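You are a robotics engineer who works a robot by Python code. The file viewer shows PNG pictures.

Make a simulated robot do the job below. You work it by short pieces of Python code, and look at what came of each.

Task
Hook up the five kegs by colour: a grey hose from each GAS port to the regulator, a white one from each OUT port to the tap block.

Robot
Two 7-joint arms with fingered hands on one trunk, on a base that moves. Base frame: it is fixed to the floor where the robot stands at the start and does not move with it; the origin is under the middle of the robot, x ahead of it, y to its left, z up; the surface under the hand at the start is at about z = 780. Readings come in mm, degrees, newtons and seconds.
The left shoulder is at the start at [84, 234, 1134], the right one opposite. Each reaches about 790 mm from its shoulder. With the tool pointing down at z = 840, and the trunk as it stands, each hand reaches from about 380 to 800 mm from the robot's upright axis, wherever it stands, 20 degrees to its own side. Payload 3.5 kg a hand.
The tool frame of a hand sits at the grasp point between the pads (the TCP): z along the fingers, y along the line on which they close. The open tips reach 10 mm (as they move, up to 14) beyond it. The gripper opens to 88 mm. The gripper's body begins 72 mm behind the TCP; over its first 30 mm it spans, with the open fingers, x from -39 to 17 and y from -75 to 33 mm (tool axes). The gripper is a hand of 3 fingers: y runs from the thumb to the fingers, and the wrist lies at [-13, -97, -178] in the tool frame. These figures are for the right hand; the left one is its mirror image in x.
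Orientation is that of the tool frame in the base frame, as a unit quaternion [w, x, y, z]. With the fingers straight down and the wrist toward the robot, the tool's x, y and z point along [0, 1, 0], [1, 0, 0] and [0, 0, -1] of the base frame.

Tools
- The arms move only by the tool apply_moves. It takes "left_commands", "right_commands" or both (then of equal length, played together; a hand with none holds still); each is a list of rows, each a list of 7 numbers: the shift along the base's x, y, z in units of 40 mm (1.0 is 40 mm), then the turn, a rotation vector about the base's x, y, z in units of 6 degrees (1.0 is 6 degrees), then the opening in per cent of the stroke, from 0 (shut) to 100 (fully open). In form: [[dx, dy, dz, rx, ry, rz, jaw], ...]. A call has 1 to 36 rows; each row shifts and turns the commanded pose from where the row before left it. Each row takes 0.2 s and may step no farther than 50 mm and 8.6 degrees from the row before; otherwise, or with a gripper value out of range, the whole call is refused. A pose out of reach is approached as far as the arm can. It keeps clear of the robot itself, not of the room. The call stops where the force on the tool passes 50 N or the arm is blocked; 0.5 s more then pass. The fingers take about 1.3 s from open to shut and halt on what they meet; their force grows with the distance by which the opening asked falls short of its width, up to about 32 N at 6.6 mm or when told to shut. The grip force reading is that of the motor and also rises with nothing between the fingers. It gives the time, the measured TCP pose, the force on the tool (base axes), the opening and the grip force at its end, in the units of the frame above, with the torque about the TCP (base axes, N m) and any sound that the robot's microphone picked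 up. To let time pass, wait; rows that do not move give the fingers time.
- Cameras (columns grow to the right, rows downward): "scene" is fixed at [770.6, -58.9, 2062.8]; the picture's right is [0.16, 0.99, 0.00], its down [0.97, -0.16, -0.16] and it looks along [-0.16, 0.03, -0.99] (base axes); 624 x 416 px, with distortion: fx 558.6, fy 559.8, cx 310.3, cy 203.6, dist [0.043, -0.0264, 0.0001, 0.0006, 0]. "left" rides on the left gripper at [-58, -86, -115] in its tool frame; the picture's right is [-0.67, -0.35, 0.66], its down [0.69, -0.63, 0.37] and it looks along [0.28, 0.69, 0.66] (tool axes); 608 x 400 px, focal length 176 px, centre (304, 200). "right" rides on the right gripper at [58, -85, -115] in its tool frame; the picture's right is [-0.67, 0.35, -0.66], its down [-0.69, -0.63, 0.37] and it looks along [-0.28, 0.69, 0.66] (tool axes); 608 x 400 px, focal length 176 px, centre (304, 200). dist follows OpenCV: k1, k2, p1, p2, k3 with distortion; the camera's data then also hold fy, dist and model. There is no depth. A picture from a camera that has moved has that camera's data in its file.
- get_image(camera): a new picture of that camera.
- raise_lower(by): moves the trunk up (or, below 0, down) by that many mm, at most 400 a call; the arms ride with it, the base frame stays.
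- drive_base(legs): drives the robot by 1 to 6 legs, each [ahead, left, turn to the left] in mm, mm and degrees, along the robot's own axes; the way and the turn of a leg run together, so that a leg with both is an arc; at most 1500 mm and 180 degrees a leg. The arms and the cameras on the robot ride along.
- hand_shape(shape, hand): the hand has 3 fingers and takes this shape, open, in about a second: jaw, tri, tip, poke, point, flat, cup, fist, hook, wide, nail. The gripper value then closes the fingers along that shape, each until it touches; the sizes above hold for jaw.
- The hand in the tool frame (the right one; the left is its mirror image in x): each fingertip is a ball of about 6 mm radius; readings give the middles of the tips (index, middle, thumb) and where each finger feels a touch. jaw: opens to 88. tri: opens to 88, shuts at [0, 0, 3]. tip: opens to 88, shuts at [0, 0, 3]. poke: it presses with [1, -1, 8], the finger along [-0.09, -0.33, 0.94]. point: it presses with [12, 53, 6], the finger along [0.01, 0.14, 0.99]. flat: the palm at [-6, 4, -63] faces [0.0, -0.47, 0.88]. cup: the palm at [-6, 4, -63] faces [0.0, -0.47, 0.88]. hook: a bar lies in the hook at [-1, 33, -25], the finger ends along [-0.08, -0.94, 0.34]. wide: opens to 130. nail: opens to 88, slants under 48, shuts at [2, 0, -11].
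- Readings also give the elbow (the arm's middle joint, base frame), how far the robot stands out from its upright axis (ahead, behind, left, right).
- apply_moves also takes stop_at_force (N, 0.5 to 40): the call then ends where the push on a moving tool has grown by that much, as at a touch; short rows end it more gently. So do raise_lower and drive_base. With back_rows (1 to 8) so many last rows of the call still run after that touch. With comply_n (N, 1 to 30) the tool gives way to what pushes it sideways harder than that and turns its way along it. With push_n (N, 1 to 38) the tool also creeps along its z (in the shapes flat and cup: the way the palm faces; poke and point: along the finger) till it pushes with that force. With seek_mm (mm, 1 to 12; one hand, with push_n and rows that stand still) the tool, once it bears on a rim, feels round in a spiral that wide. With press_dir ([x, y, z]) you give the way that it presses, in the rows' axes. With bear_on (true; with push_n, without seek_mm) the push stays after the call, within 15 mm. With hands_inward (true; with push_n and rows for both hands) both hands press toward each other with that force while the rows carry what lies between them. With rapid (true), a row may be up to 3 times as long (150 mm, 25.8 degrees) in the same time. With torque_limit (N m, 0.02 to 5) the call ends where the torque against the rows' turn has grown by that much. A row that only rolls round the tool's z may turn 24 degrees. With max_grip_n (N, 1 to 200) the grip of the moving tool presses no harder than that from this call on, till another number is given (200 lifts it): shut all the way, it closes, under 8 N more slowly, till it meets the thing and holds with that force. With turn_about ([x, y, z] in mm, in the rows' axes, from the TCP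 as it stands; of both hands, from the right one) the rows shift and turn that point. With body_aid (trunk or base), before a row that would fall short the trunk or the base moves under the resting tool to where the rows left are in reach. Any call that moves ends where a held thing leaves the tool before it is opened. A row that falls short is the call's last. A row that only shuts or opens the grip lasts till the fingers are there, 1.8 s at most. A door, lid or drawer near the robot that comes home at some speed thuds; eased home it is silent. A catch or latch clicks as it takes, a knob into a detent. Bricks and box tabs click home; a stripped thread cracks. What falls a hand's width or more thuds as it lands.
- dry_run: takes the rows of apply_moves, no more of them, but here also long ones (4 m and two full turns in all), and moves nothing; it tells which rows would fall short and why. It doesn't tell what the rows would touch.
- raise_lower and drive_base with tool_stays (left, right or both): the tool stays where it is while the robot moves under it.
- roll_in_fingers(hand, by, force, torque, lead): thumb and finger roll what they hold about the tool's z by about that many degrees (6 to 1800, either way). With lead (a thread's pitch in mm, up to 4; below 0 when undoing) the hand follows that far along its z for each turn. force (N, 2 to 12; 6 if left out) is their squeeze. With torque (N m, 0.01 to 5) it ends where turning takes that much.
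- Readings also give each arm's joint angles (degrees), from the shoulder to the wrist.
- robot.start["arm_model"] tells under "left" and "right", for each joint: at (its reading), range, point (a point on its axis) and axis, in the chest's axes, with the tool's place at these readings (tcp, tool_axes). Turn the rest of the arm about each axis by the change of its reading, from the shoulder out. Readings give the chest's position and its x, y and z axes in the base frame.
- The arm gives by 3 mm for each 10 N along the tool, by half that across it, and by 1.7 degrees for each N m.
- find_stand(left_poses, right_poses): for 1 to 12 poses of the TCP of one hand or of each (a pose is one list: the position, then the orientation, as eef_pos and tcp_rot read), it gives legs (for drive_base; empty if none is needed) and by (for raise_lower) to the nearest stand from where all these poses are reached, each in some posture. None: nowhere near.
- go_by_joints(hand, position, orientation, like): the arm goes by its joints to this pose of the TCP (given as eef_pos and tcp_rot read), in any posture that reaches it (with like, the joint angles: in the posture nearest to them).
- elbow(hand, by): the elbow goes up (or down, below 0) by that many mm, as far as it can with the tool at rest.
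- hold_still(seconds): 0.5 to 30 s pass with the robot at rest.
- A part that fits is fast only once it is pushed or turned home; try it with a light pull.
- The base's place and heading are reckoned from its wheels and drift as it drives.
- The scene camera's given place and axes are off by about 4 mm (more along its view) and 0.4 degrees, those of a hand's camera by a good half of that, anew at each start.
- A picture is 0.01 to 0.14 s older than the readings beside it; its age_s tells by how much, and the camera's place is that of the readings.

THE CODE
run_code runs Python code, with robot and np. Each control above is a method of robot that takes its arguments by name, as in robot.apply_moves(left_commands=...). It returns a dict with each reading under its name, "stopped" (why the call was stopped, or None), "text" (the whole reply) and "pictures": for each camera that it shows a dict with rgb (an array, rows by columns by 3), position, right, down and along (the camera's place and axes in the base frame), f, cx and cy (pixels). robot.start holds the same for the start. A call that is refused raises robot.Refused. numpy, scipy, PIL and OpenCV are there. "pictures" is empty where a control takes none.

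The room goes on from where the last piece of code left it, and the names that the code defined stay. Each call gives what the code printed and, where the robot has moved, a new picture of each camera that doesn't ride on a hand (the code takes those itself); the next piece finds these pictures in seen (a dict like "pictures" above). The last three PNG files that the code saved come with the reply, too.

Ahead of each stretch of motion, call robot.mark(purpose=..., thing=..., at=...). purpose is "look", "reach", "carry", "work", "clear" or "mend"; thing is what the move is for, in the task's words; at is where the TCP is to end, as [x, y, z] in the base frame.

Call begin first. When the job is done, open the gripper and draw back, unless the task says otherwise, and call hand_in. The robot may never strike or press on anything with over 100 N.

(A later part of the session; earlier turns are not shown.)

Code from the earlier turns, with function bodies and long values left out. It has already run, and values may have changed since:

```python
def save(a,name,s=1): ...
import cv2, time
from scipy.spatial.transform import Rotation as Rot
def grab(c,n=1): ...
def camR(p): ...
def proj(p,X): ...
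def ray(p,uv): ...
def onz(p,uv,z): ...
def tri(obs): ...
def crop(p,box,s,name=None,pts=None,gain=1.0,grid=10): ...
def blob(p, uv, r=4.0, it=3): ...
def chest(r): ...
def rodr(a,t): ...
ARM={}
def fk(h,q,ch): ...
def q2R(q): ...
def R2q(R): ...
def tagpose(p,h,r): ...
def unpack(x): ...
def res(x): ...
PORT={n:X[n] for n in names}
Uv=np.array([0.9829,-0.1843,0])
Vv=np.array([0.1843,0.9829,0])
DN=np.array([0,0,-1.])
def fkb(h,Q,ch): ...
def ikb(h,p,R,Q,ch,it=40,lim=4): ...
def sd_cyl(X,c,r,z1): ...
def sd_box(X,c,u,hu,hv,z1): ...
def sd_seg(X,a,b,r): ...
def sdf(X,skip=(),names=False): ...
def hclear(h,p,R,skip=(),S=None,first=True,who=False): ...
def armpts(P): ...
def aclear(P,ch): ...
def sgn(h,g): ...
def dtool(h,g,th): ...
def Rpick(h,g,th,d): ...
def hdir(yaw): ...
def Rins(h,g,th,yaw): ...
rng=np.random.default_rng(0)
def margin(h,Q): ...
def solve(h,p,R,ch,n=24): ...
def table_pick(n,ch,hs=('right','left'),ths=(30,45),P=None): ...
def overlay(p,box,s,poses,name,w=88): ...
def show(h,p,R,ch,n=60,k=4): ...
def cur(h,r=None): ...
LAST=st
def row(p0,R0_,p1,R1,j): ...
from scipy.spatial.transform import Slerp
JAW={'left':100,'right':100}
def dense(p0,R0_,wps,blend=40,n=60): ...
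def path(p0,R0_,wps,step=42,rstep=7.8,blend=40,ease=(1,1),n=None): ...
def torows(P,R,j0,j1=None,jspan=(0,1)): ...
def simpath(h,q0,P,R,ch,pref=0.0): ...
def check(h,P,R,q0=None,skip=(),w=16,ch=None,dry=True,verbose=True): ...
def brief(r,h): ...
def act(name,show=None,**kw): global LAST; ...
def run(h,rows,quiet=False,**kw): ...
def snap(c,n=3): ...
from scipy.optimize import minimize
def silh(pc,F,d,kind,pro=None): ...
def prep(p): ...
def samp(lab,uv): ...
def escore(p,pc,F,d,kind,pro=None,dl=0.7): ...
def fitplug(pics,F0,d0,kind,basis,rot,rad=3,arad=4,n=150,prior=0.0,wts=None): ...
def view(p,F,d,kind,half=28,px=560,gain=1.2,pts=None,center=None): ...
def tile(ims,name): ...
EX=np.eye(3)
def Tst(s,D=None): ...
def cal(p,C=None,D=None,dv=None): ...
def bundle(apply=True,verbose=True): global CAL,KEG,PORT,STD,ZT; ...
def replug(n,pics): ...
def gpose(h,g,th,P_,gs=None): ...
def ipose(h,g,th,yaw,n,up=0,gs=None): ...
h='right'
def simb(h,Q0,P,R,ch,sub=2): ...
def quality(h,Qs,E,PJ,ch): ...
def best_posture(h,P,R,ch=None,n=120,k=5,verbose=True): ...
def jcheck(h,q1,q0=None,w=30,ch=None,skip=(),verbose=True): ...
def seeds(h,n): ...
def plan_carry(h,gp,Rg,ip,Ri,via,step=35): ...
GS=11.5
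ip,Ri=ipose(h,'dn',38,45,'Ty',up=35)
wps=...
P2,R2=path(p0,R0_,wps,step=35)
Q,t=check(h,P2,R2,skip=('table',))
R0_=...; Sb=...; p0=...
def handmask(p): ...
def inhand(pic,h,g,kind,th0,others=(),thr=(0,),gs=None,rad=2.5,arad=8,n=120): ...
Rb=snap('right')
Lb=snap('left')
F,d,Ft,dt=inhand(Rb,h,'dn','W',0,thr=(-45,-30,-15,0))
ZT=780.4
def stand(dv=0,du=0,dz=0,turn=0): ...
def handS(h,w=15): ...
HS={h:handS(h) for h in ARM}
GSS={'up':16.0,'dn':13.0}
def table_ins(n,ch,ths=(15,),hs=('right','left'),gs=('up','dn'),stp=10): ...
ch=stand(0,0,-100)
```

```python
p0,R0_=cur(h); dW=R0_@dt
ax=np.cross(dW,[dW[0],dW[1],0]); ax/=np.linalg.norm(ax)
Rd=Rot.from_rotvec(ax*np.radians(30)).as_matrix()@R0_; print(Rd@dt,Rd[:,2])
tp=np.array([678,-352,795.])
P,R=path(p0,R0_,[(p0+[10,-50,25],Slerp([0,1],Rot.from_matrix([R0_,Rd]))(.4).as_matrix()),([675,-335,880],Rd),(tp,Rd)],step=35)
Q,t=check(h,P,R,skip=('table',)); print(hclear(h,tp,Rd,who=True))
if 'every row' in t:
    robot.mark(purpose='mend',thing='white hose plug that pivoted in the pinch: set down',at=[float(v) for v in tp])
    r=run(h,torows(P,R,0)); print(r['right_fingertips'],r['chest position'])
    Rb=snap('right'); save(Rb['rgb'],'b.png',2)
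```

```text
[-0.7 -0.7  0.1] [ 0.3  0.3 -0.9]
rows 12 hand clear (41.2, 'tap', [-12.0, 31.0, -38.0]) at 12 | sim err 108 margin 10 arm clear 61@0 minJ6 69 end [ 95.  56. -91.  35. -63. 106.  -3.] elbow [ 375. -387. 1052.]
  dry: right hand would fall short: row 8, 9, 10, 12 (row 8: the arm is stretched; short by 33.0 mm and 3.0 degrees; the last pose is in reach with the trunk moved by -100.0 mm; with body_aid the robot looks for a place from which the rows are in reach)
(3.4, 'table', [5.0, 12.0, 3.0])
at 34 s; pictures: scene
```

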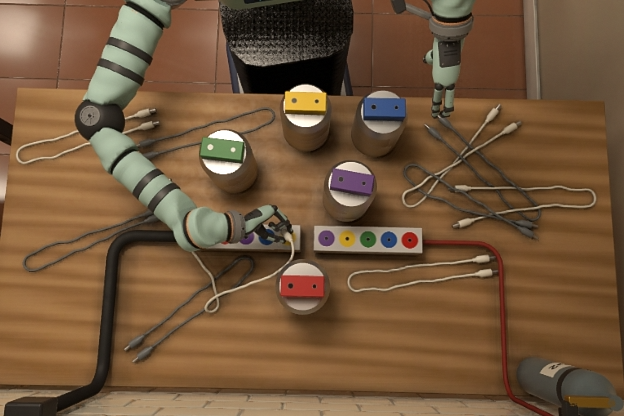

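```python
Rd=Rins(h,'dn',66,-55); tp=np.array([672,-368,796.]); print(Rd@dt)
sl=Slerp([0,1],Rot.from_matrix([R0_,Rd]))
P,R=path(p0,R0_,[(p0+[10,-60,35],sl(.25).as_matrix()),([668,-340,885],sl(.9).as_matrix()),(tp,Rd)],step=35)
Q,t=check(h,P,R,skip=('table',)); print(hclear(h,tp,Rd,who=True))
if 'every row' in t:
    robot.mark(purpose='mend',thing='white hose plug that pivoted in the pinch: set down',at=[float(v) for v in tp])
    r=run(h,torows(P,R,0)); print(r['right_fingertips'],r['chest position'])
    Rb=snap('right'); save(Rb['rgb'],'b.png',2)
```

```text
[-0.6  0.8  0.1]
rows 16 hand clear (46.3, 'tap', [5.0, 24.0, -16.0]) at 0 | sim err 0 margin 2 arm clear 56@0 minJ6 29 end [  81.   75.  -78.   84. -122.   39.  170.] elbow [ 301. -472. 1049.]
  dry: every row is in reach
(4.3, 'table', [5.0, 12.0, 3.0])
right t 37.4 stopped None pos [672.9, -367.2, 795.3] F [-0.3, -0.5, -0.3] T [0.02, -0.01, -0.01] w 11.6 gf 5.2 
   q [84.5, 74.7, -85.1, 83.7, -120.8, 35.5, 173.2] elbow [301.7, -467.9, 1067.8]
   right_touch : [[0.7, 8.1, 3.1], None, [0.5, -7.1, 3.3]]
   right joints allow a turn about the tool's z of : [0.0, 0.0]
[[-0.4, 11.5, 4.0], [-8.6, -2.4, -49.3], [0.5, -11.2, 2.5]] [52.9, -0.6, 1057.2]
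at 38 s; pictures: scene, b.png
```

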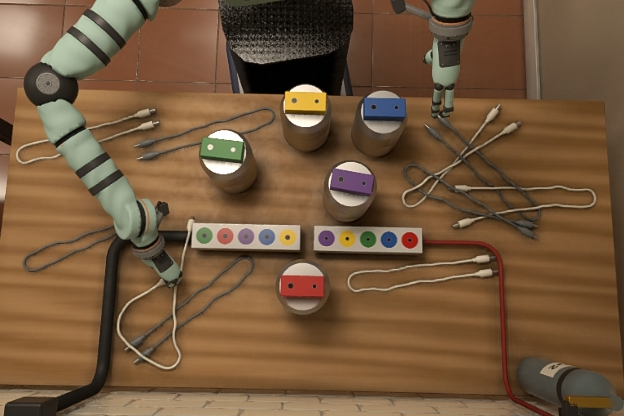

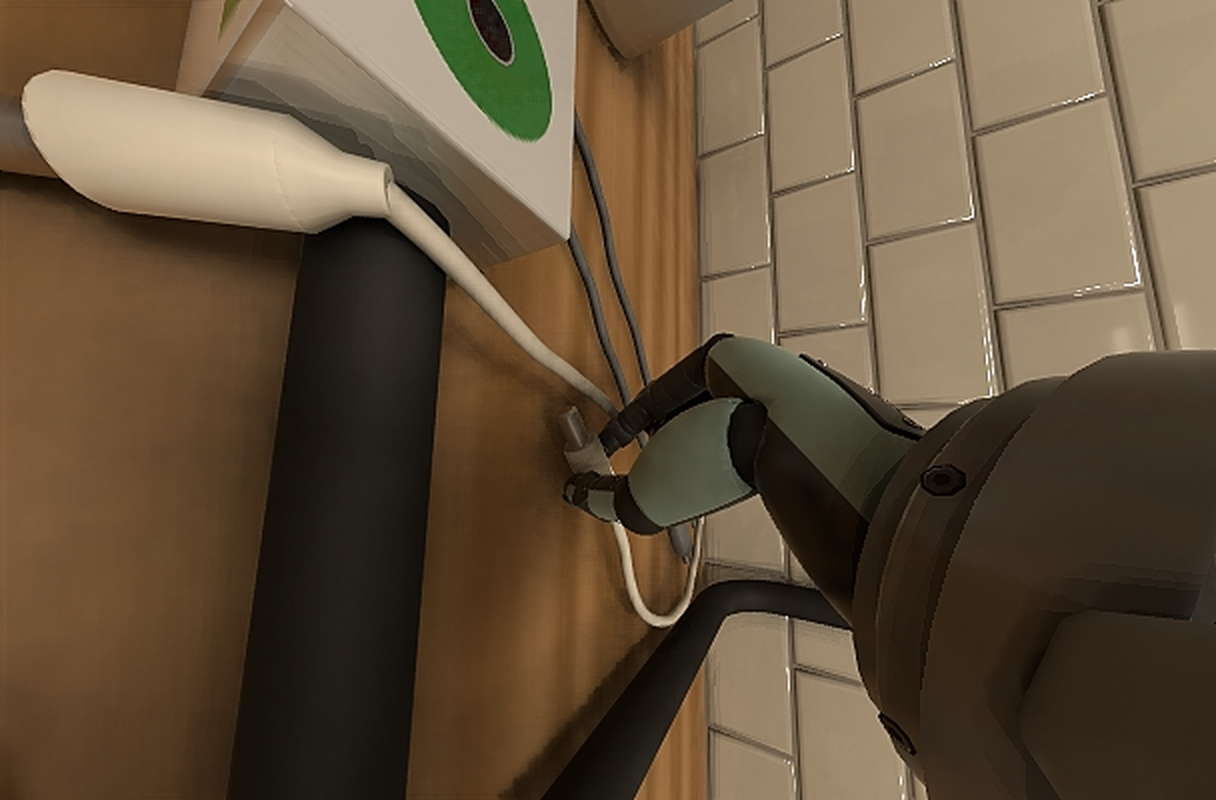

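```python
p0,R0_=cur(h)
robot.mark(purpose='mend',thing='white hose plug: let go and take the jaw shape',at=[float(v) for v in p0+[0,0,50]])
r=run(h,[[0,0,-3/40,0,0,0,0],[0,0,0,0,0,0,28]],quiet=True)
p0,R0_=cur(h); Rn=Rpick(h,'dn',10,hdir(130))
P,R=path(p0,R0_,[(p0+[0,0,25],R0_),(p0+[-3,-3,52],Rn)],step=20,blend=15); Q,t=check(h,P,R,skip=('table',))
r=run(h,torows(P,R,28,40))
r=act('hand_shape',shape='jaw',hand='right'); JAW[h]=100
Rb=snap('right'); Sb=snap('scene'); crop(Rb,(180,120,420,340),5,'b.png',gain=1.4); crop(Sb,(100,190,270,380),6,'a.png')
```

```text
rows 8 hand clear (45.5, 'tube', [5.0, -24.0, -49.0]) at 0 | sim err 0 margin 2 arm clear 122@0 minJ6 40 end [ 83.  65. -69.  47. -74.  75. 113.] elbow [ 338. -436. 1047.]
  dry: every row is in reach
right t 42.4 stopped None pos [670.8, -370.5, 845.8] F [-0.1, 0.6, -0.5] T [0.0, -0.03, 0.02] w 34.5 gf 0.0 
   q [83.0, 63.0, -69.4, 43.7, -74.1, 75.2, 111.0] elbow [338.4, -428.3, 1054.2]
   right joints allow a turn about the tool's z of : [30.0, -10.0]
at 45 s; pictures: scene, b.png, a.png
```

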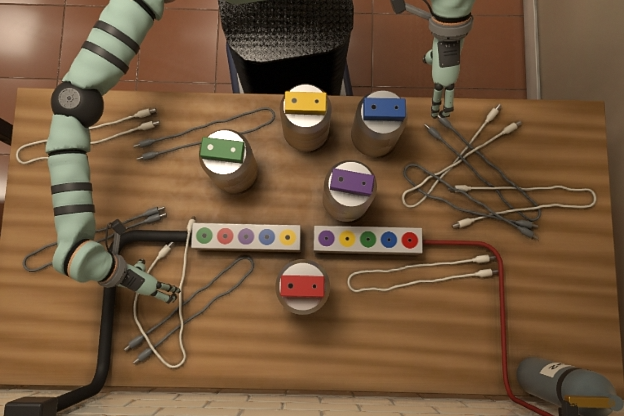

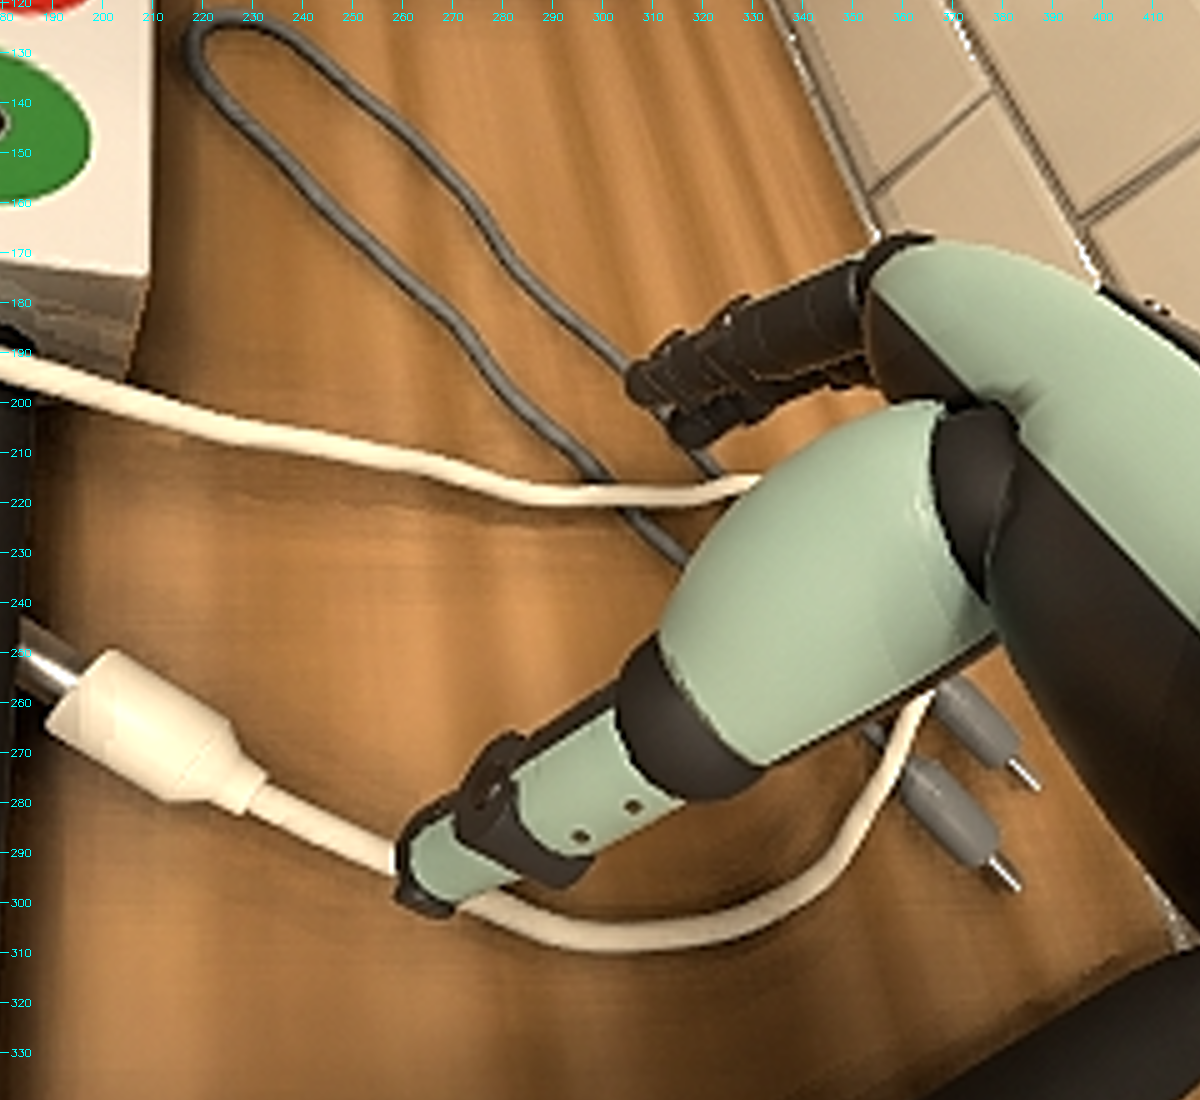

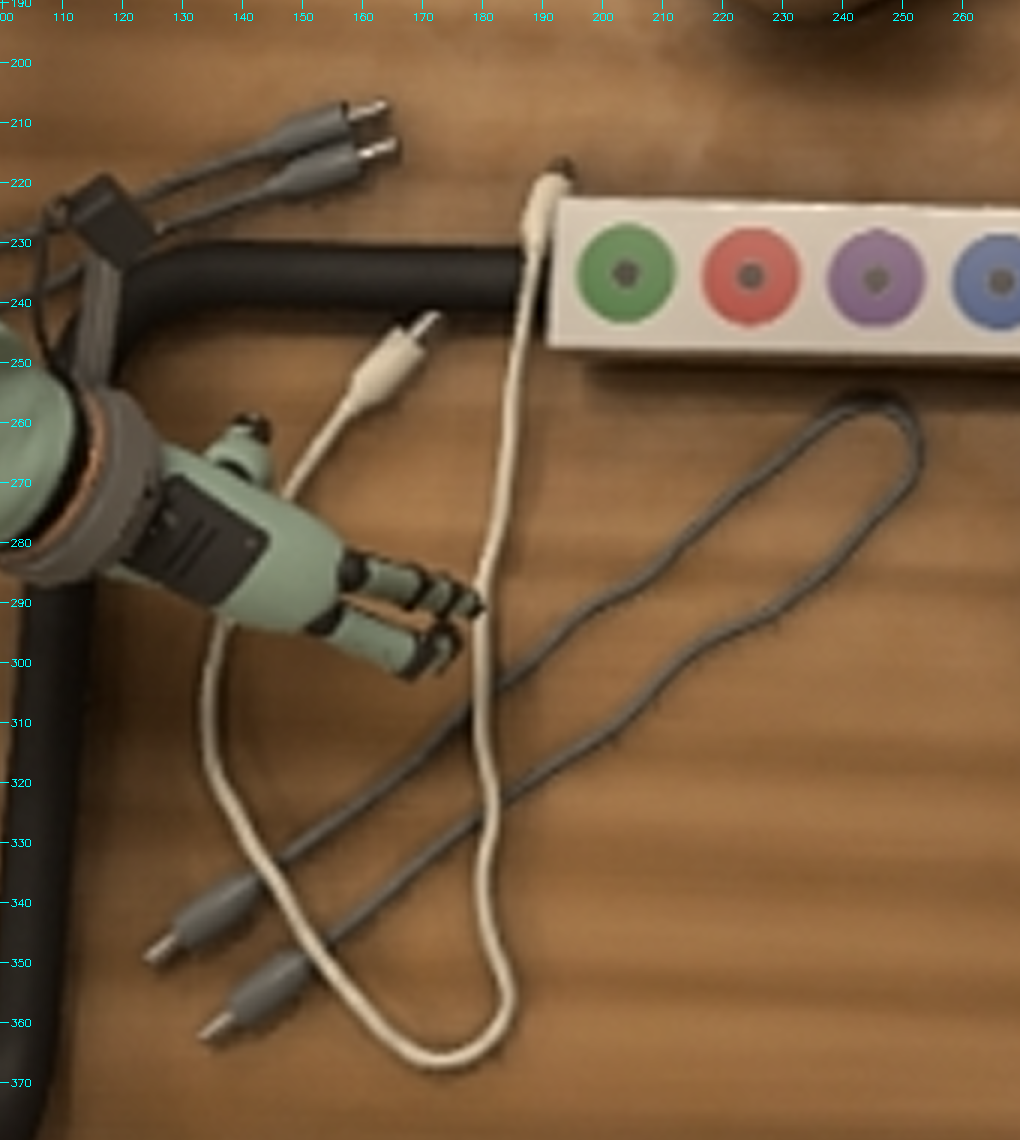

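```python
def guess(p,uv_tip,uv_rear,z=None):
    pc=cal(p); z=z or ZT+7.6; A=onz(pc,uv_tip,z); B=onz(pc,uv_rear,z); d=(A-B)/np.linalg.norm(A-B); return (A*0.69+B*0.31),d
F0,d0=guess(Sb,(172.8,241.8),(158,256.8))
handmask(Rb); a=fitplug([Rb],F0,d0,'W',EX[:2],EX[2]); b=fitplug([Sb],F0,d0,'W',EX[:2],EX[2]); print(a,b)
c=fitplug([Rb,Sb],a[0],a[1],'W',EX,[EX[2],np.cross(a[1],EX[2])],rad=2); print(c,c[1].round(3).tolist())
tile([view(Rb,c[0],c[1],'W',half=35),view(Sb,c[0],c[1],'W',half=20)],'a.png')
print([onz(cal(Sb),u,z) for u,z in [((185,236),800),((135,235.3),794),((111,262),794),((108,320),794)]], tri([(cal(Sb),(188,241.2)),(cal(Rb),(186,200))]))
cur_=dict(front=a[0],d=a[1])
for g in ('dn','up'):
  for th in (15,20):
    p,R=gpose(h,g,th,cur_,gs=GSS[g]); print(g,th,hclear(h,p,R,S=handS(h,24),skip=('table',),who=True)); show(h,p,R,chest(LAST),k=3)
```

```text
(array([ 602.5, -353.9,  788. ]), array([-0.6,  0.8,  0. ]), np.float64(0.367), array([-1. ,  2.1,  2.9])) (array([ 603.9, -356.6,  788. ]), array([-0.6,  0.8,  0. ]), np.float64(0.448), array([ 0.2, -0.8,  1.2]))
(array([ 602.5, -354.8,  790.6]), array([-0.6,  0.8, -0.1]), np.float64(0.793), array([-0.1, -0.9,  3.2, -0.7, -3.3])) [-0.636, 0.769, -0.057]
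[array([ 588.2, -312.9,  800. ]), array([ 567.3, -425.2,  794. ]), array([ 618.3, -484.6,  794. ]), array([ 743.9, -504. ,  794. ])] (array([ 601.4, -306.5,  805.7]), [array([ 0. , -0.2]), array([0.5, 0.1])])
dn 15 (0.3, 'tube', [1.0, -20.0, -6.0])
   [  56.   60.  -30.   60. -102.   83.  117.] score 30 elbow [ 288. -458.  968.]
   [  52.   43.    5.   60.  104. -107.   -6.] score 30 elbow [ 299. -410.  909.]
   [  88.   72. -100.   61.  -39.   57.  107.] score 30 elbow [ 313. -458. 1076.]
dn 20 (0.8, 'tube', [1.0, -20.0, -6.0])
   [  57.   56.  -23.   53. -108.   92.  112.] score 30 elbow [ 300. -443.  959.]
   [  92.   68. -112.   54.  -27.   64.   98.] score 30 elbow [ 329. -442. 1079.]
   [ 57.  56. -24.  53. 127. -91. -13.] score 30 elbow [ 300. -444.  960.]
up 15 (-4.4, 'tube', [-10.0, 22.0, -7.0])
  none
up 20 (-3.4, 'tube', [-10.0, 22.0, -7.0])
  none
at 45 s; pictures: a.png
```

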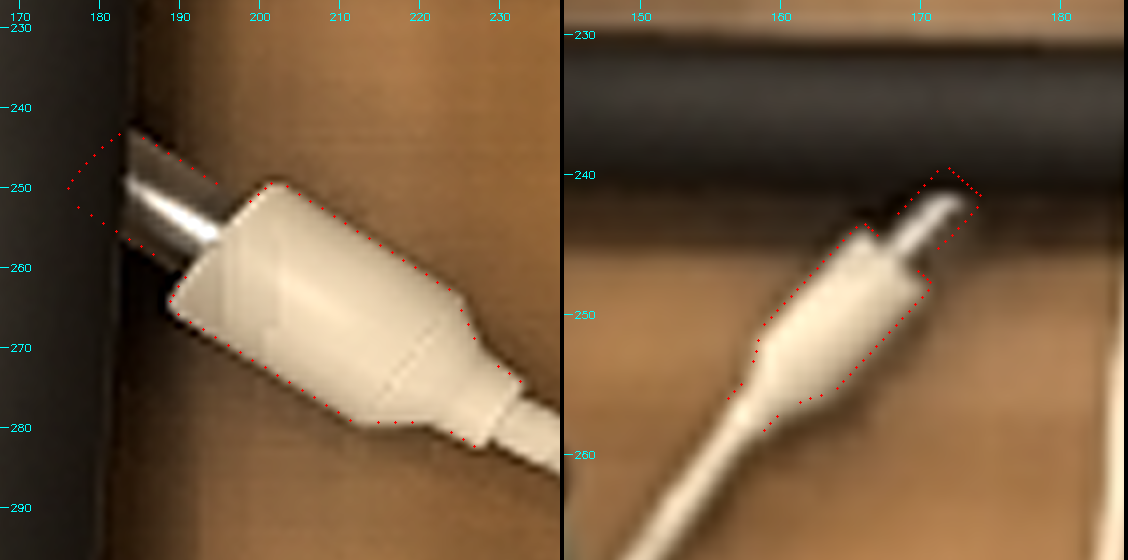

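```python
TIPS={'right':np.array([[5,12.5,3],[-9,12.5,3],[0,-12.5,2.5]])}; TIPS['left']=TIPS['right']*[-1,1,1]
def gpose(h,g,th,P_,gs=None,roll=True,lift=0.0):
    d=P_['d']; R=Rpick(h,g,th,d); gs=gs or GSS[g]
    if roll:
        z=(TIPS[h]@R.T)[:,2]; rho=np.arcsin((z[2]-z[:2].min())/25); ax=d if np.cross(d,R[:,1])[2]>0 else -d
        R=Rot.from_rotvec(ax*rho).as_matrix()@R
    c=P_['front']-gs*d; p=c-3*R[:,2]; zt=(TIPS[h]@R.T)[:,2].min(); p[2]=c[2]-7.6+6.7-zt+lift
    return p,R
gp,Rg=gpose(h,'dn',17,cur_); print(gp,(TIPS[h]@Rg.T+gp).round(1).tolist())
gp=gp+1.2*np.array([Rg[0,1],Rg[1,1],0])
p0,R0_=cur(h)
P,R=path(p0,R0_,[(gp+[3,0,40],Rg),(gp+[0,0,3],Rg)],step=18,blend=15); Q,t=check(h,P,R,skip=('table',),w=24)
rows=torows(P,R,100,25,(0,0.35)); print(len(rows),[round(r_[6]) for r_ in rows],P[:,2])
```

```text
[ 611.2 -364.7  791. ] [[617.1, -352.3, 791.2], [626.1, -362.2, 787.1], [601.5, -372.0, 787.1]]
rows 7 hand clear (2.1, 'tube', [2.0, -22.0, -15.0]) at 7 | sim err 0 margin 43 arm clear 105@6 minJ6 65 end [ 66.  70. -61.  60. -61.  65. 109.] elbow [ 286. -475. 1018.]
  dry: every row is in reach
7 [69, 39, 25, 25, 25, 25, 25] [845.7 844.  840.5 836.1 828.8 812.9 800.  794. ]
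at 47 s; pictures: scene
```

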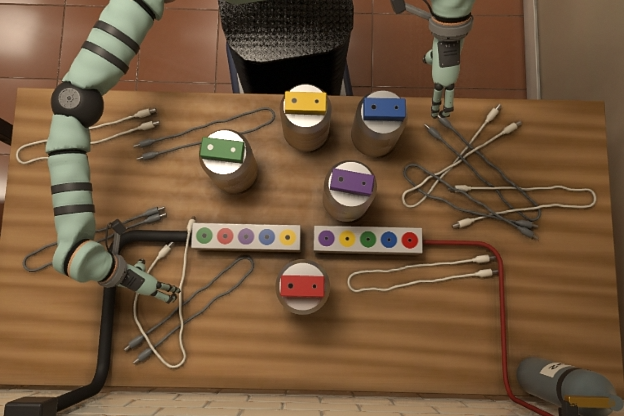

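```python
P,R=path(p0,R0_,[(gp+[3,0,45],Rg),(gp+[0,0,2.5],Rg)],n=10,blend=15)
robot.mark(purpose='reach',thing='white hose for the yellow keg, first plug',at=[float(v) for v in gp])
r=run(h,torows(P,R,25,25)); print(r['right_fingertips'])
r=run(h,[[0,0,0,0,0,0,25]]*4,push_n=2,press_dir=[0,0,-1]); print(r['right_fingertips'])
Rb=snap('right'); tile([view(Rb,cur_['front'],cur_['d'],'W',half=40,px=800,gain=1.3)],'a.png')
```

```text
right t 50.0 stopped None pos [611.2, -363.1, 793.6] F [0.7, 0.2, 0.0] T [-0.01, -0.01, 0.03] w 21.9 gf 0.1 
   q [65.4, 71.6, -60.5, 61.7, -61.1, 64.4, 109.6] elbow [282.7, -479.2, 1021.2]
   right_touch : [None, None, [6.1, -29.1, -12.5]]
   right joints allow a turn about the tool's z of : [30.0, -30.0]
[[5.1, 16.8, 2.1], [-9.9, 16.4, 4.0], [-0.2, -17.2, 2.6]]
right t 51.3 stopped None pos [612.2, -363.7, 792.7] F [2.6, -0.6, 2.2] T [-0.02, 0.05, 0.04] w 22.0 gf 0.2 
   q [65.4, 71.4, -60.6, 61.6, -61.1, 64.5, 109.5] elbow [283.8, -477.8, 1020.5]
   left_mean force : [-0.05, 0.18, 0.51]
   right_mean force : [1.67, -0.35, 1.42]
   right_touch : [None, None, [4.4, -29.7, -12.1]]
   right joints allow a turn about the tool's z of : [30.0, -30.0]
[[5.1, 16.8, 2.1], [-9.9, 16.4, 4.0], [0.1, -17.8, 3.9]]
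at 51 s; pictures: scene, a.png
```

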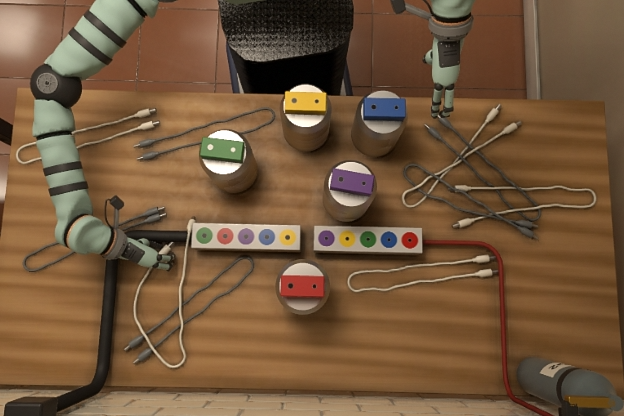

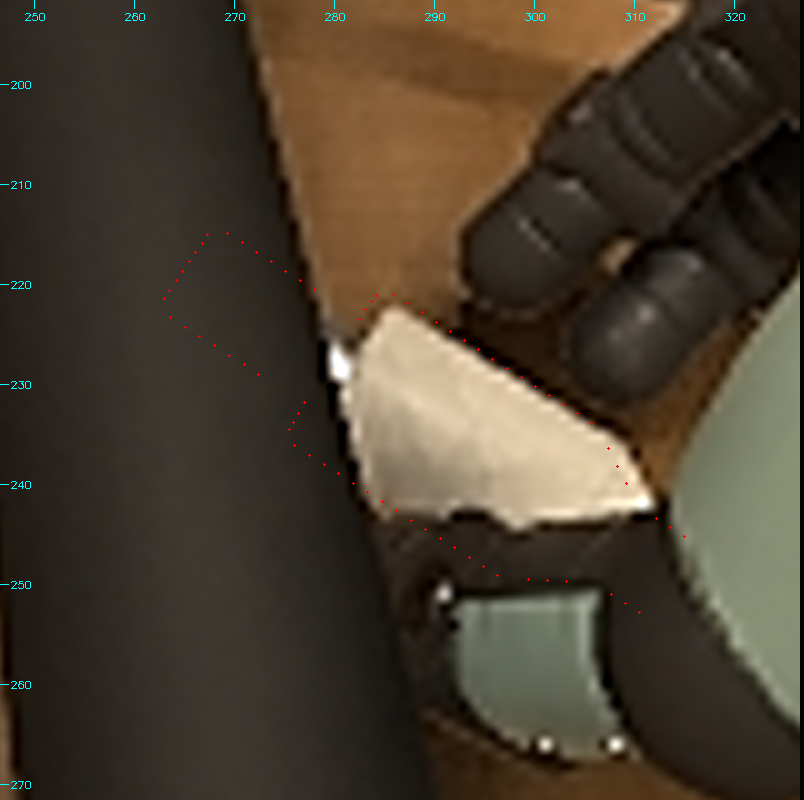

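```python
p0,R0_=cur(h); yh=np.array([R0_[0,1],R0_[1,1],0]); e=1.8*yh-1.5*cur_['d']
r=run(h,[[e[0]/40,e[1]/40,-0.5/40,0,0,0,25],[0,0,-1.0/40,0,0,0,25]]); 
r=run(h,[[0,0,0,0,0,0,0]],max_grip_n=20); print(r['right_fingertips'])
r=run(h,[[0,0,0,0,0,0,0]]*2); print(r['right_fingertips'])
Rb=snap('right'); F,d,Ft,dt=inhand(Rb,h,'dn','W',17,gs=13); tile([view(Rb,F,d,'W',half=40,px=800,gain=1.3)],'a.png')
```

```text
right t 52.1 stopped None pos [614.5, -365.9, 793.0] F [1.1, -1.4, 6.0] T [-0.13, 0.09, 0.02] w 23.4 gf 0.1 
   q [65.9, 70.6, -60.8, 59.9, -61.4, 65.3, 108.8] elbow [287.4, -473.5, 1019.4]
   right_touch : [None, None, [-2.9, -19.9, 9.0]]
   right joints allow a turn about the tool's z of : [30.0, -20.0]
right t 53.2 stopped None pos [614.3, -365.5, 792.8] F [-1.5, -1.6, 5.8] T [-0.03, 0.05, 0.04] w 9.2 gf 19.9 
   q [65.8, 70.7, -60.8, 60.1, -61.4, 65.1, 109.0] elbow [280.4, -473.0, 1019.5]
   left_mean force : [-0.03, -0.11, 0.1]
   right_mean force : [-0.84, -1.81, 6.39]
   right_touch : [[5.6, 5.6, 2.6], [-10.4, 5.8, 4.2], [-0.9, -13.0, 5.8]]
   right joints allow a turn about the tool's z of : [30.0, -20.0]
[[4.8, 7.9, 2.7], [-9.4, 7.9, 2.6], [0.7, -14.6, 3.5]]
right t 53.8 stopped None pos [613.0, -364.6, 792.1] F [-1.3, -0.7, 5.1] T [-0.02, 0.05, -0.04] w 7.6 gf 19.6 
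   q [65.7, 70.7, -60.7, 60.2, -61.3, 65.1, 108.9] elbow [282.6, -475.4, 1017.1]
   left_mean force : [-0.21, -0.36, -0.24]
   right_mean force : [-0.91, -1.15, 4.83]
   right_touch : [[4.8, 5.3, 2.9], [-9.1, 5.7, 3.3], [0.6, -9.7, 4.2]]
   right joints allow a turn about the tool's z of : [30.0, -20.0]
[[4.8, 7.9, 2.7], [-9.2, 8.7, 2.2], [0.6, -13.2, 2.1]]
in hand: front [12.5 -0.7  7.9] theta 19.5 side -5.0 score 0.218 | world front [ 603.6 -353.9  788. ] tilt 86.6
at 54 s; pictures: scene, a.png
```

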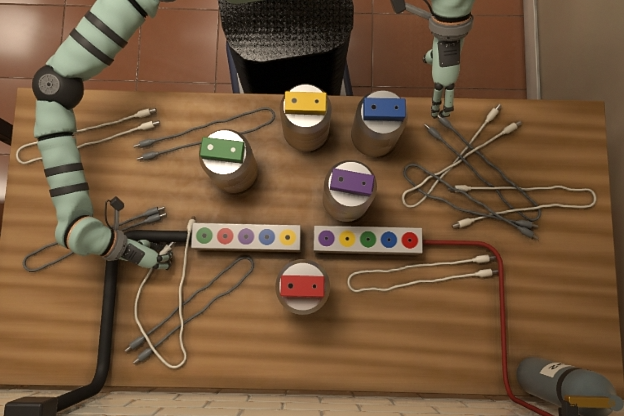

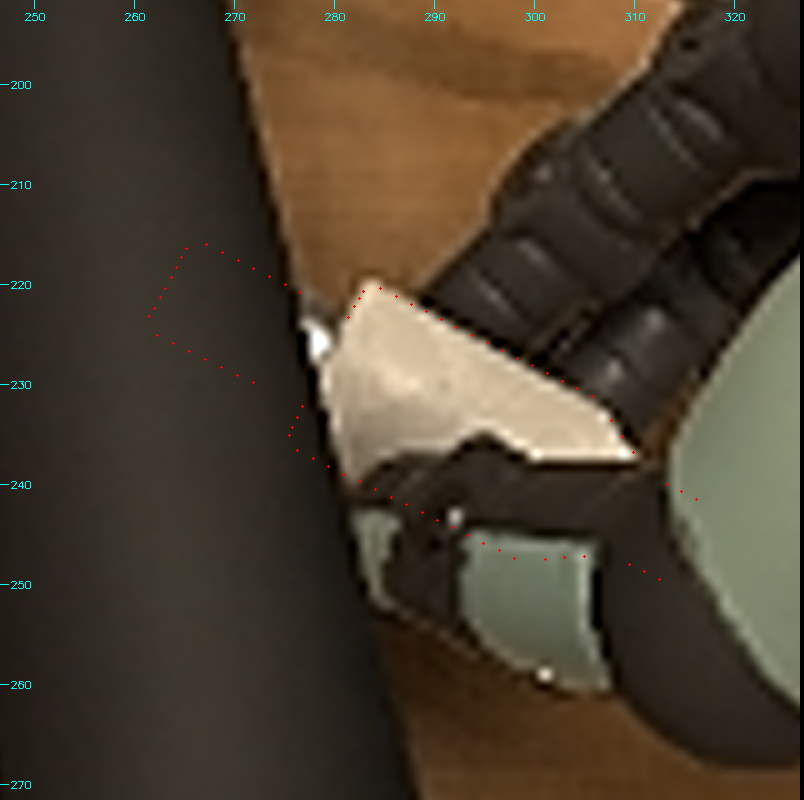

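```python
JAW[h]=0; p0,R0_=cur(h); dd=cur_['d']
ip,Ri=ipose(h,'dn',20,72,'Ty',up=35,gs=13)
robot.mark(purpose='carry',thing='white hose plug to the yellow port of the tap block',at=[float(v) for v in ip])
P,R=path(p0,R0_,[(p0-8*dd+[0,0,6],R0_),(p0-12*dd+[0,0,50],R0_)],step=14,blend=8)
r=run(h,torows(P,R,0)); print(r['right_fingertips'])
Rb=snap('right'); F,d,Ft,dt=inhand(Rb,h,'dn','W',17,gs=13); tile([view(Rb,F,d,'W',half=40,px=800,gain=1.3)],'a.png')
p0,R0_=cur(h); sl=Slerp([0,1],Rot.from_matrix([R0_,Ri]))
P,R=path(p0,R0_,[(p0+[10,30,70],sl(.25).as_matrix()),(ip+[-5,-60,50],sl(.9).as_matrix()),(ip,Ri)],step=35)
Q,t=check(h,P,R,skip=('table',))
```

```text
right t 55.5 stopped None pos [621.8, -373.2, 840.7] F [0.6, -0.3, -0.5] T [0.01, -0.01, 0.02] w 6.6 gf 16.7 
   q [70.8, 73.3, -61.3, 59.6, -63.0, 70.4, 110.1] elbow [286.4, -475.5, 1040.9]
   right_touch : [[3.1, 5.6, 5.5], [-8.2, 5.0, 1.3], [1.9, -9.3, 2.9]]
   right joints allow a turn about the tool's z of : [30.0, -20.0]
[[4.8, 8.1, 4.3], [-9.2, 8.7, 2.2], [2.0, -11.4, 2.8]]
in hand: front [12.3 -1.  11.3] theta 23.3 side -4.9 score 0.352 | world front [ 612.  -361.8  833.3] tilt 82.8
rows 20 hand clear (38.8, 'tap', [60.0, -89.0, -119.0]) at 20 | sim err 0 margin 31 arm clear 21@19 minJ6 71 end [ 83.  35. -57.  33. -72. 117. -36.] elbow [ 391. -308.  996.]
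  dry: every row is in reach
at 55 s; pictures: scene, a.png
```

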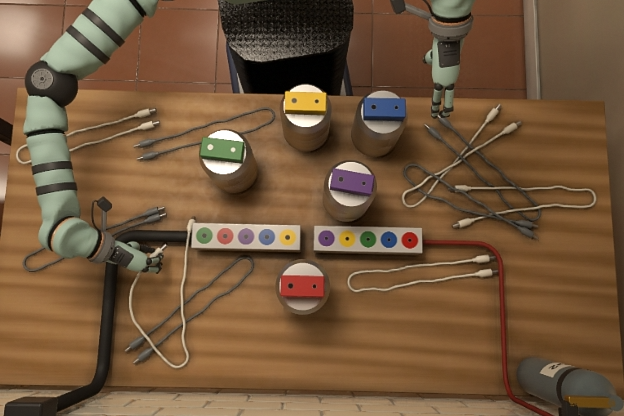

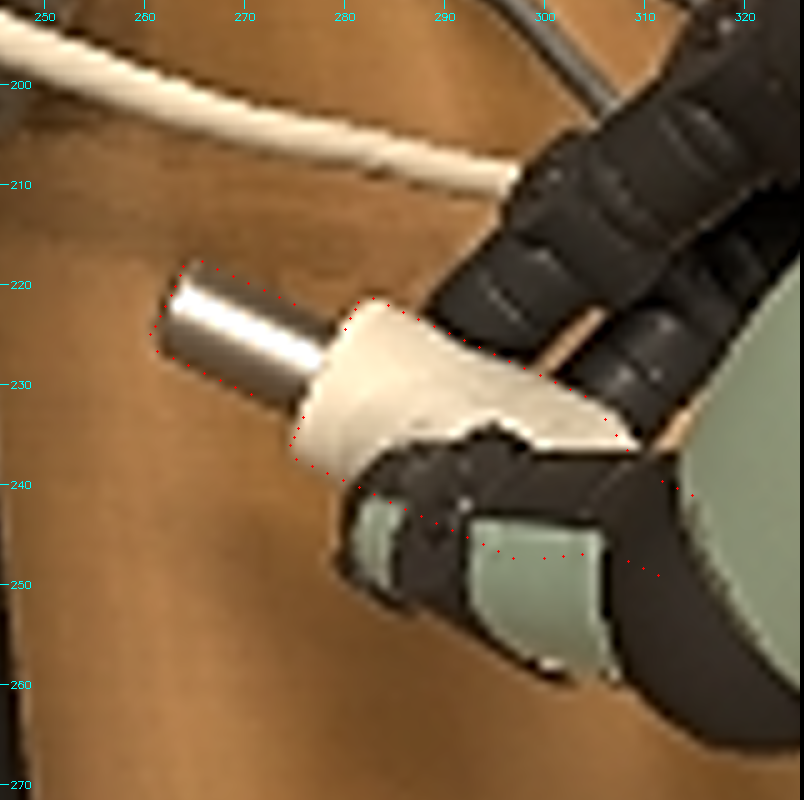

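```python
r=act('hold_still','right',seconds=1.5); print(r['right_fingertips'])
Rb=snap('right'); F,d,Ft,dt=inhand(Rb,h,'dn','W',22,gs=14)
def ipose2(h,g,yaw,n,Ft,dt,up=0,tilt=0):
    th=np.degrees(np.arctan2(dt[2],dt[0]*sgn(h,g))); R=Rins(h,g,th,yaw); dW=R@dt; ax=np.cross(dW,DN)
    R=Rot.from_rotvec(ax/max(np.linalg.norm(ax),1e-9)*np.arccos(np.clip(dW@DN,-1,1))).as_matrix()@R
    if tilt:
        a=np.cross(hdir(yaw),DN); R=Rot.from_rotvec(a*np.radians(tilt)).as_matrix()@R
    tip=Ft+15.5*dt
    return PORT[n]+[0,0,up-15.5]-R@tip,R
ch=chest(LAST)
for yaw in (55,60,65,70,75,80):
    p,R=ipose2(h,'dn',yaw,'Ty',Ft,dt); print(yaw,hclear(h,p,R,S=HS[h][HS[h][:,2]<-35],who=True),hclear(h,p,R,skip=('tap',),who=True)); show(h,p,R,ch,k=2)
```

```text
right t 57.0 stopped None pos [621.7, -373.0, 840.5] F [-0.7, 0.0, -0.2] T [-0.01, 0.01, 0.0] w 5.6 gf 20.1 
   q [70.8, 73.3, -61.3, 59.6, -63.0, 70.4, 110.1] elbow [286.4, -475.5, 1040.9]
   left_mean force : [-0.19, -0.04, 0.15]
   right_mean force : [-0.26, 0.05, -0.11]
   right_touch : [[2.9, 4.5, 4.6], [-6.8, 5.0, 1.5], [2.2, -8.0, 2.7]]
[[4.8, 8.1, 4.3], [-7.5, 7.5, 3.6], [3.1, -10.4, 2.3]]
in hand: front [10.9  0.3 11.7] theta 29.9 side 4.3 score 0.309 | world front [ 613.7 -361.7  832.5] tilt 77.5
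55 (13.2, 'tap', [60.0, -89.0, -119.0]) (47.5, 'kegr', [0.0, -12.0, 3.0])
   [  97.   51. -104.   66.  -15.   67.  -20.] score 27 elbow [ 379. -366. 1076.]
   [ 79.  50. -68.  66. -52.  72.  -2.] score 24 elbow [ 363. -384. 1007.]
60 (14.7, 'tap', [60.0, -89.0, -119.0]) (46.7, 'kegr', [0.0, -12.0, 3.0])
   [ 104.   46. -119.   59.   -6.   78.  -32.] score 27 elbow [ 392. -336. 1091.]
   [ 84.  48. -75.  59. -48.  80. -11.] score 25 elbow [ 373. -368. 1019.]
65 (20.5, 'tap', [4.0, -23.0, -37.0]) (45.9, 'kegr', [0.0, -12.0, 3.0])
   [ 103.   42. -122.   51.   -8.   88.  -38.] score 23 elbow [ 398. -317. 1084.]
   [ 85.  45. -75.  52. -52.  90. -19.] score 21 elbow [ 381. -350. 1017.]
70 (20.5, 'tap', [4.0, -23.0, -37.0]) (45.1, 'kegr', [0.0, -12.0, 3.0])
   [ 103.   37. -128.   42.  -10.  100.  -45.] score 19 elbow [ 404. -294. 1072.]
   [ 88.  40. -81.  42. -53. 100. -28.] score 17 elbow [ 391. -325. 1021.]
75 (20.5, 'tap', [4.0, -23.0, -37.0]) (44.5, 'kegr', [0.0, -12.0, 3.0])
   [ 101.   30. -133.   28.  -13.  116.  -53.] score 7 elbow [ 407. -268. 1048.]
   [  94.   34.  -99.   29. -148. -114. -149.] score 6 elbow [ 402. -285. 1030.]
80 (20.5, 'tap', [4.0, -23.0, -37.0]) (43.9, 'kegr', [0.0, -12.0, 3.0])
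  none
at 57 s; pictures: scene
```

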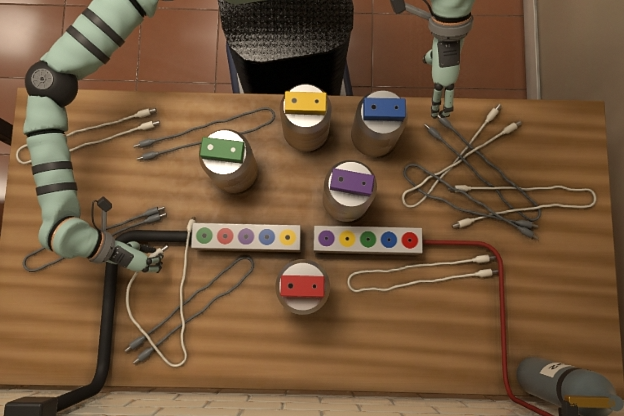

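```python
im0=view(Rb,F,d,'W',half=35,px=700,gain=1.3)
r=run(h,[[0,0,0,0,0,0,0]]*3,max_grip_n=9); print(r['right_fingertips'])
Rb=snap('right'); F,d,Ft,dt=inhand(Rb,h,'dn','W',28,gs=14); tile([im0,view(Rb,F,d,'W',half=35,px=700,gain=1.3)],'a.png')
```

```text
right t 58.1 stopped None pos [621.7, -373.1, 840.5] F [0.1, -0.3, -0.5] T [0.0, -0.02, 0.01] w 6.8 gf 9.1 
   q [70.8, 73.3, -61.3, 59.6, -63.0, 70.4, 110.1] elbow [286.4, -475.5, 1040.9]
   left_mean force : [-0.14, -0.16, 0.07]
   right_mean force : [-0.15, 0.06, -0.03]
   right_touch : [[4.2, 3.9, 4.8], [-8.4, 5.0, 2.4], [-1.0, -8.8, 3.9]]
   right joints allow a turn about the tool's z of : [30.0, -20.0]
[[5.5, 6.7, 2.9], [-10.6, 9.3, 2.3], [-0.1, -12.6, 2.9]]
in hand: front [ 7.6 -0.3 14.3] theta 35.9 side -0.5 score 0.327 | world front [ 615.2 -363.7  829.1] tilt 70.9
at 58 s; pictures: scene, a.png
```

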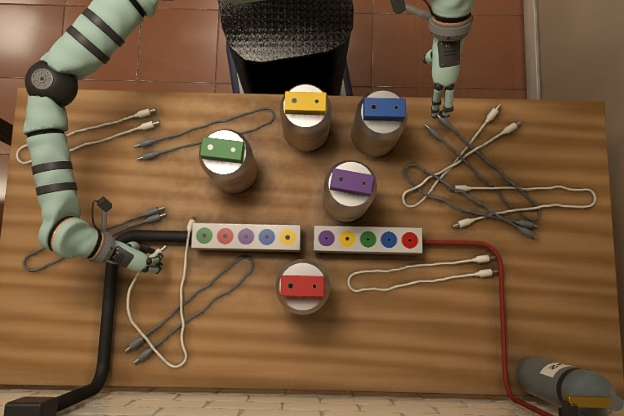

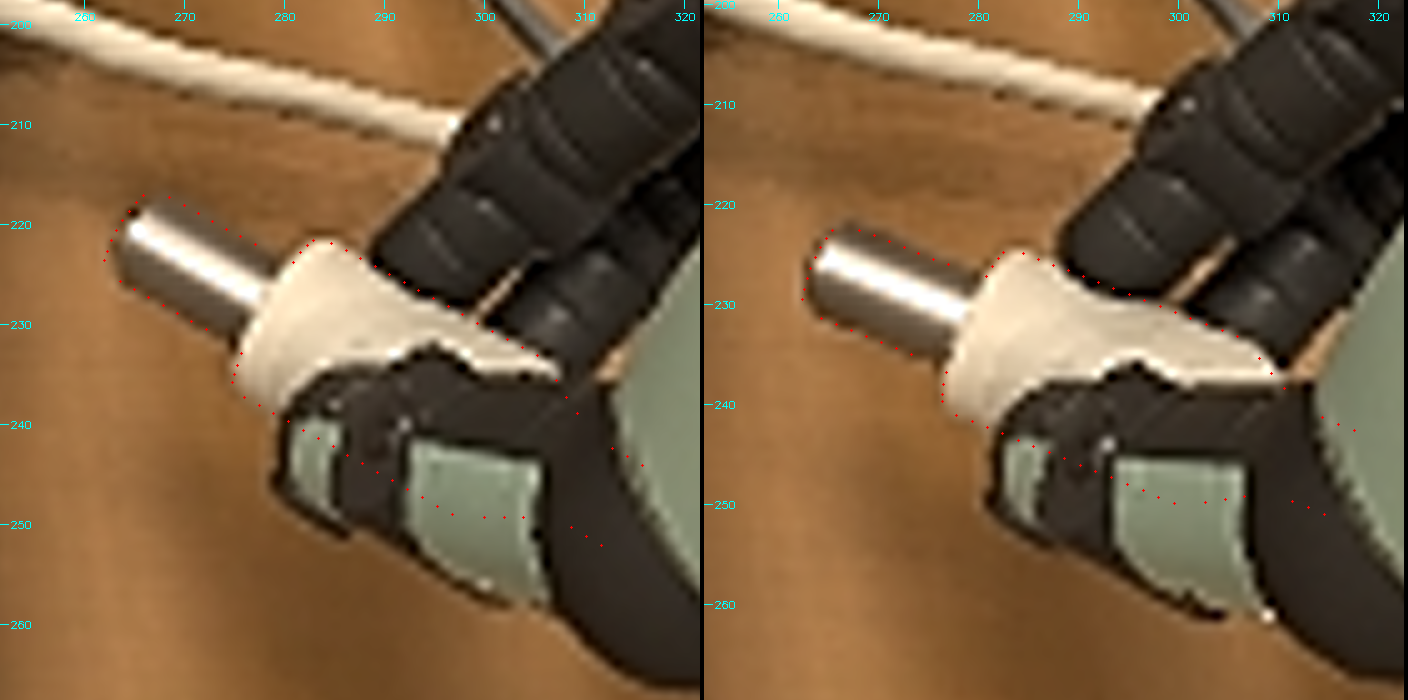

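```python
def inhand(pic,h,g,kind,th0,others=(),thr=(0,),gs=None,rad=2.5,arad=8,n=100,touch=None,quiet=False,init=None):
    p0,R0_=pic['tp'],pic['tR']; handmask(pic); Rz,t=Tst(pic['stand']); p0=Rz@p0+t; R0_=Rz@R0_
    pics=[pic]+list(others); pcs=[cal(p) for p in pics]; T=np.array([x for x in (touch or []) if x is not None],float).reshape(-1,3); gs=gs or GSS[g]
    def pose(x):
        d=dtool(h,g,x[3])*np.cos(np.radians(x[4]))+np.array([0,1,0])*np.sin(np.radians(x[4])); d0=dtool(h,g,x[3]); e=np.array([-d0[2]*sgn(h,g),0,abs(d0[0])])
        return np.array([0,x[2],3.])+x[1]*e+x[0]*d,d
    def f(x,dl=.7):
        Ft,dt=pose(x); s=-sum(escore(p,pc,p0+R0_@Ft,R0_@dt,kind,dl=dl)*(1 if i==0 else .6) for i,(p,pc) in enumerate(zip(pics,pcs)))
        s+=0.003*((x[1]/3)**2+(x[4]/6)**2+((x[0]-gs)/5)**2+((x[2]+.7)/1.5)**2)
        if len(T):
            v=T-Ft; a=v@dt; rr=np.linalg.norm(v-a[:,None]*dt,axis=1); want=np.where(-a<22.5,7.1,np.maximum(7.1-(-a-22.5)*.55,3.5)); s+=0.012*np.sum(np.log1p(((rr-want)/0.8)**2))
        return s
    c0=np.array([gs,0,-.7,th0,0]); sc=np.array([4,3,1.2,arad,5.]); Xs=np.concatenate([c0+[0,0,0,k,0]+rng.uniform(-1,1,(n,5))*sc for k in thr]); v=[f(x,1.1) for x in Xs]; best=None
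    for i in np.argsort(v)[:5]:
        s=minimize(f,Xs[i],method='Nelder-Mead',options=dict(xatol=.03,fatol=1e-4,initial_simplex=np.vstack([Xs[i],Xs[i]+np.diag(sc*.25)])))
        if best is None or s.fun<best.fun: best=s
    Ft,dt=pose(best.x); F=p0+R0_@Ft; d=R0_@dt
    if not quiet: print('in hand: along %.1f out %.1f y %.1f theta %.1f side %.1f'%tuple(best.x),'score %.3f'%-best.fun,'| world tip',F+15.5*d,'tilt %.1f'%np.degrees(np.arccos(-d[2])))
    return F,d,Ft,dt
F,d,Ft,dt=inhand(Rb,h,'dn','W',33,gs=14,touch=LAST['right_touch']); im0=view(Rb,F,d,'W',half=35,px=700,gain=1.3)
r=act('hold_still','right',seconds=1.5); print(r['right_fingertips'])
Rb=snap('right'); F,d,Ft,dt=inhand(Rb,h,'dn','W',35,gs=14,touch=LAST.get('right_touch')); tile([im0,view(Rb,F,d,'W',half=35,px=700,gain=1.3)],'a.png')
```

```text
in hand: along 12.1 out 2.7 y -1.7 theta 38.3 side 1.6 score 0.330 | world tip [ 605.9 -353.1  825. ] tilt 68.8
right t 59.6 stopped None pos [621.7, -373.1, 840.4] F [0.0, -0.4, 0.5] T [0.0, 0.04, -0.01] w 7.7 gf 9.2 
   q [70.8, 73.3, -61.3, 59.6, -63.0, 70.4, 110.1] elbow [286.4, -475.5, 1040.9]
   left_mean force : [0.02, 0.1, -0.1]
   right_mean force : [-0.11, -0.03, -0.14]
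   right_touch : [[4.8, 4.2, 4.8], [-7.7, 5.4, 1.5], [0.2, -9.2, 3.7]]
[[5.5, 6.7, 2.9], [-8.5, 9.1, 2.5], [2.0, -12.7, 3.5]]
in hand: along 12.8 out 2.4 y -1.6 theta 36.4 side 3.4 score 0.336 | world tip [ 605.8 -351.6  825.9] tilt 70.9
at 60 s; pictures: scene, a.png
```

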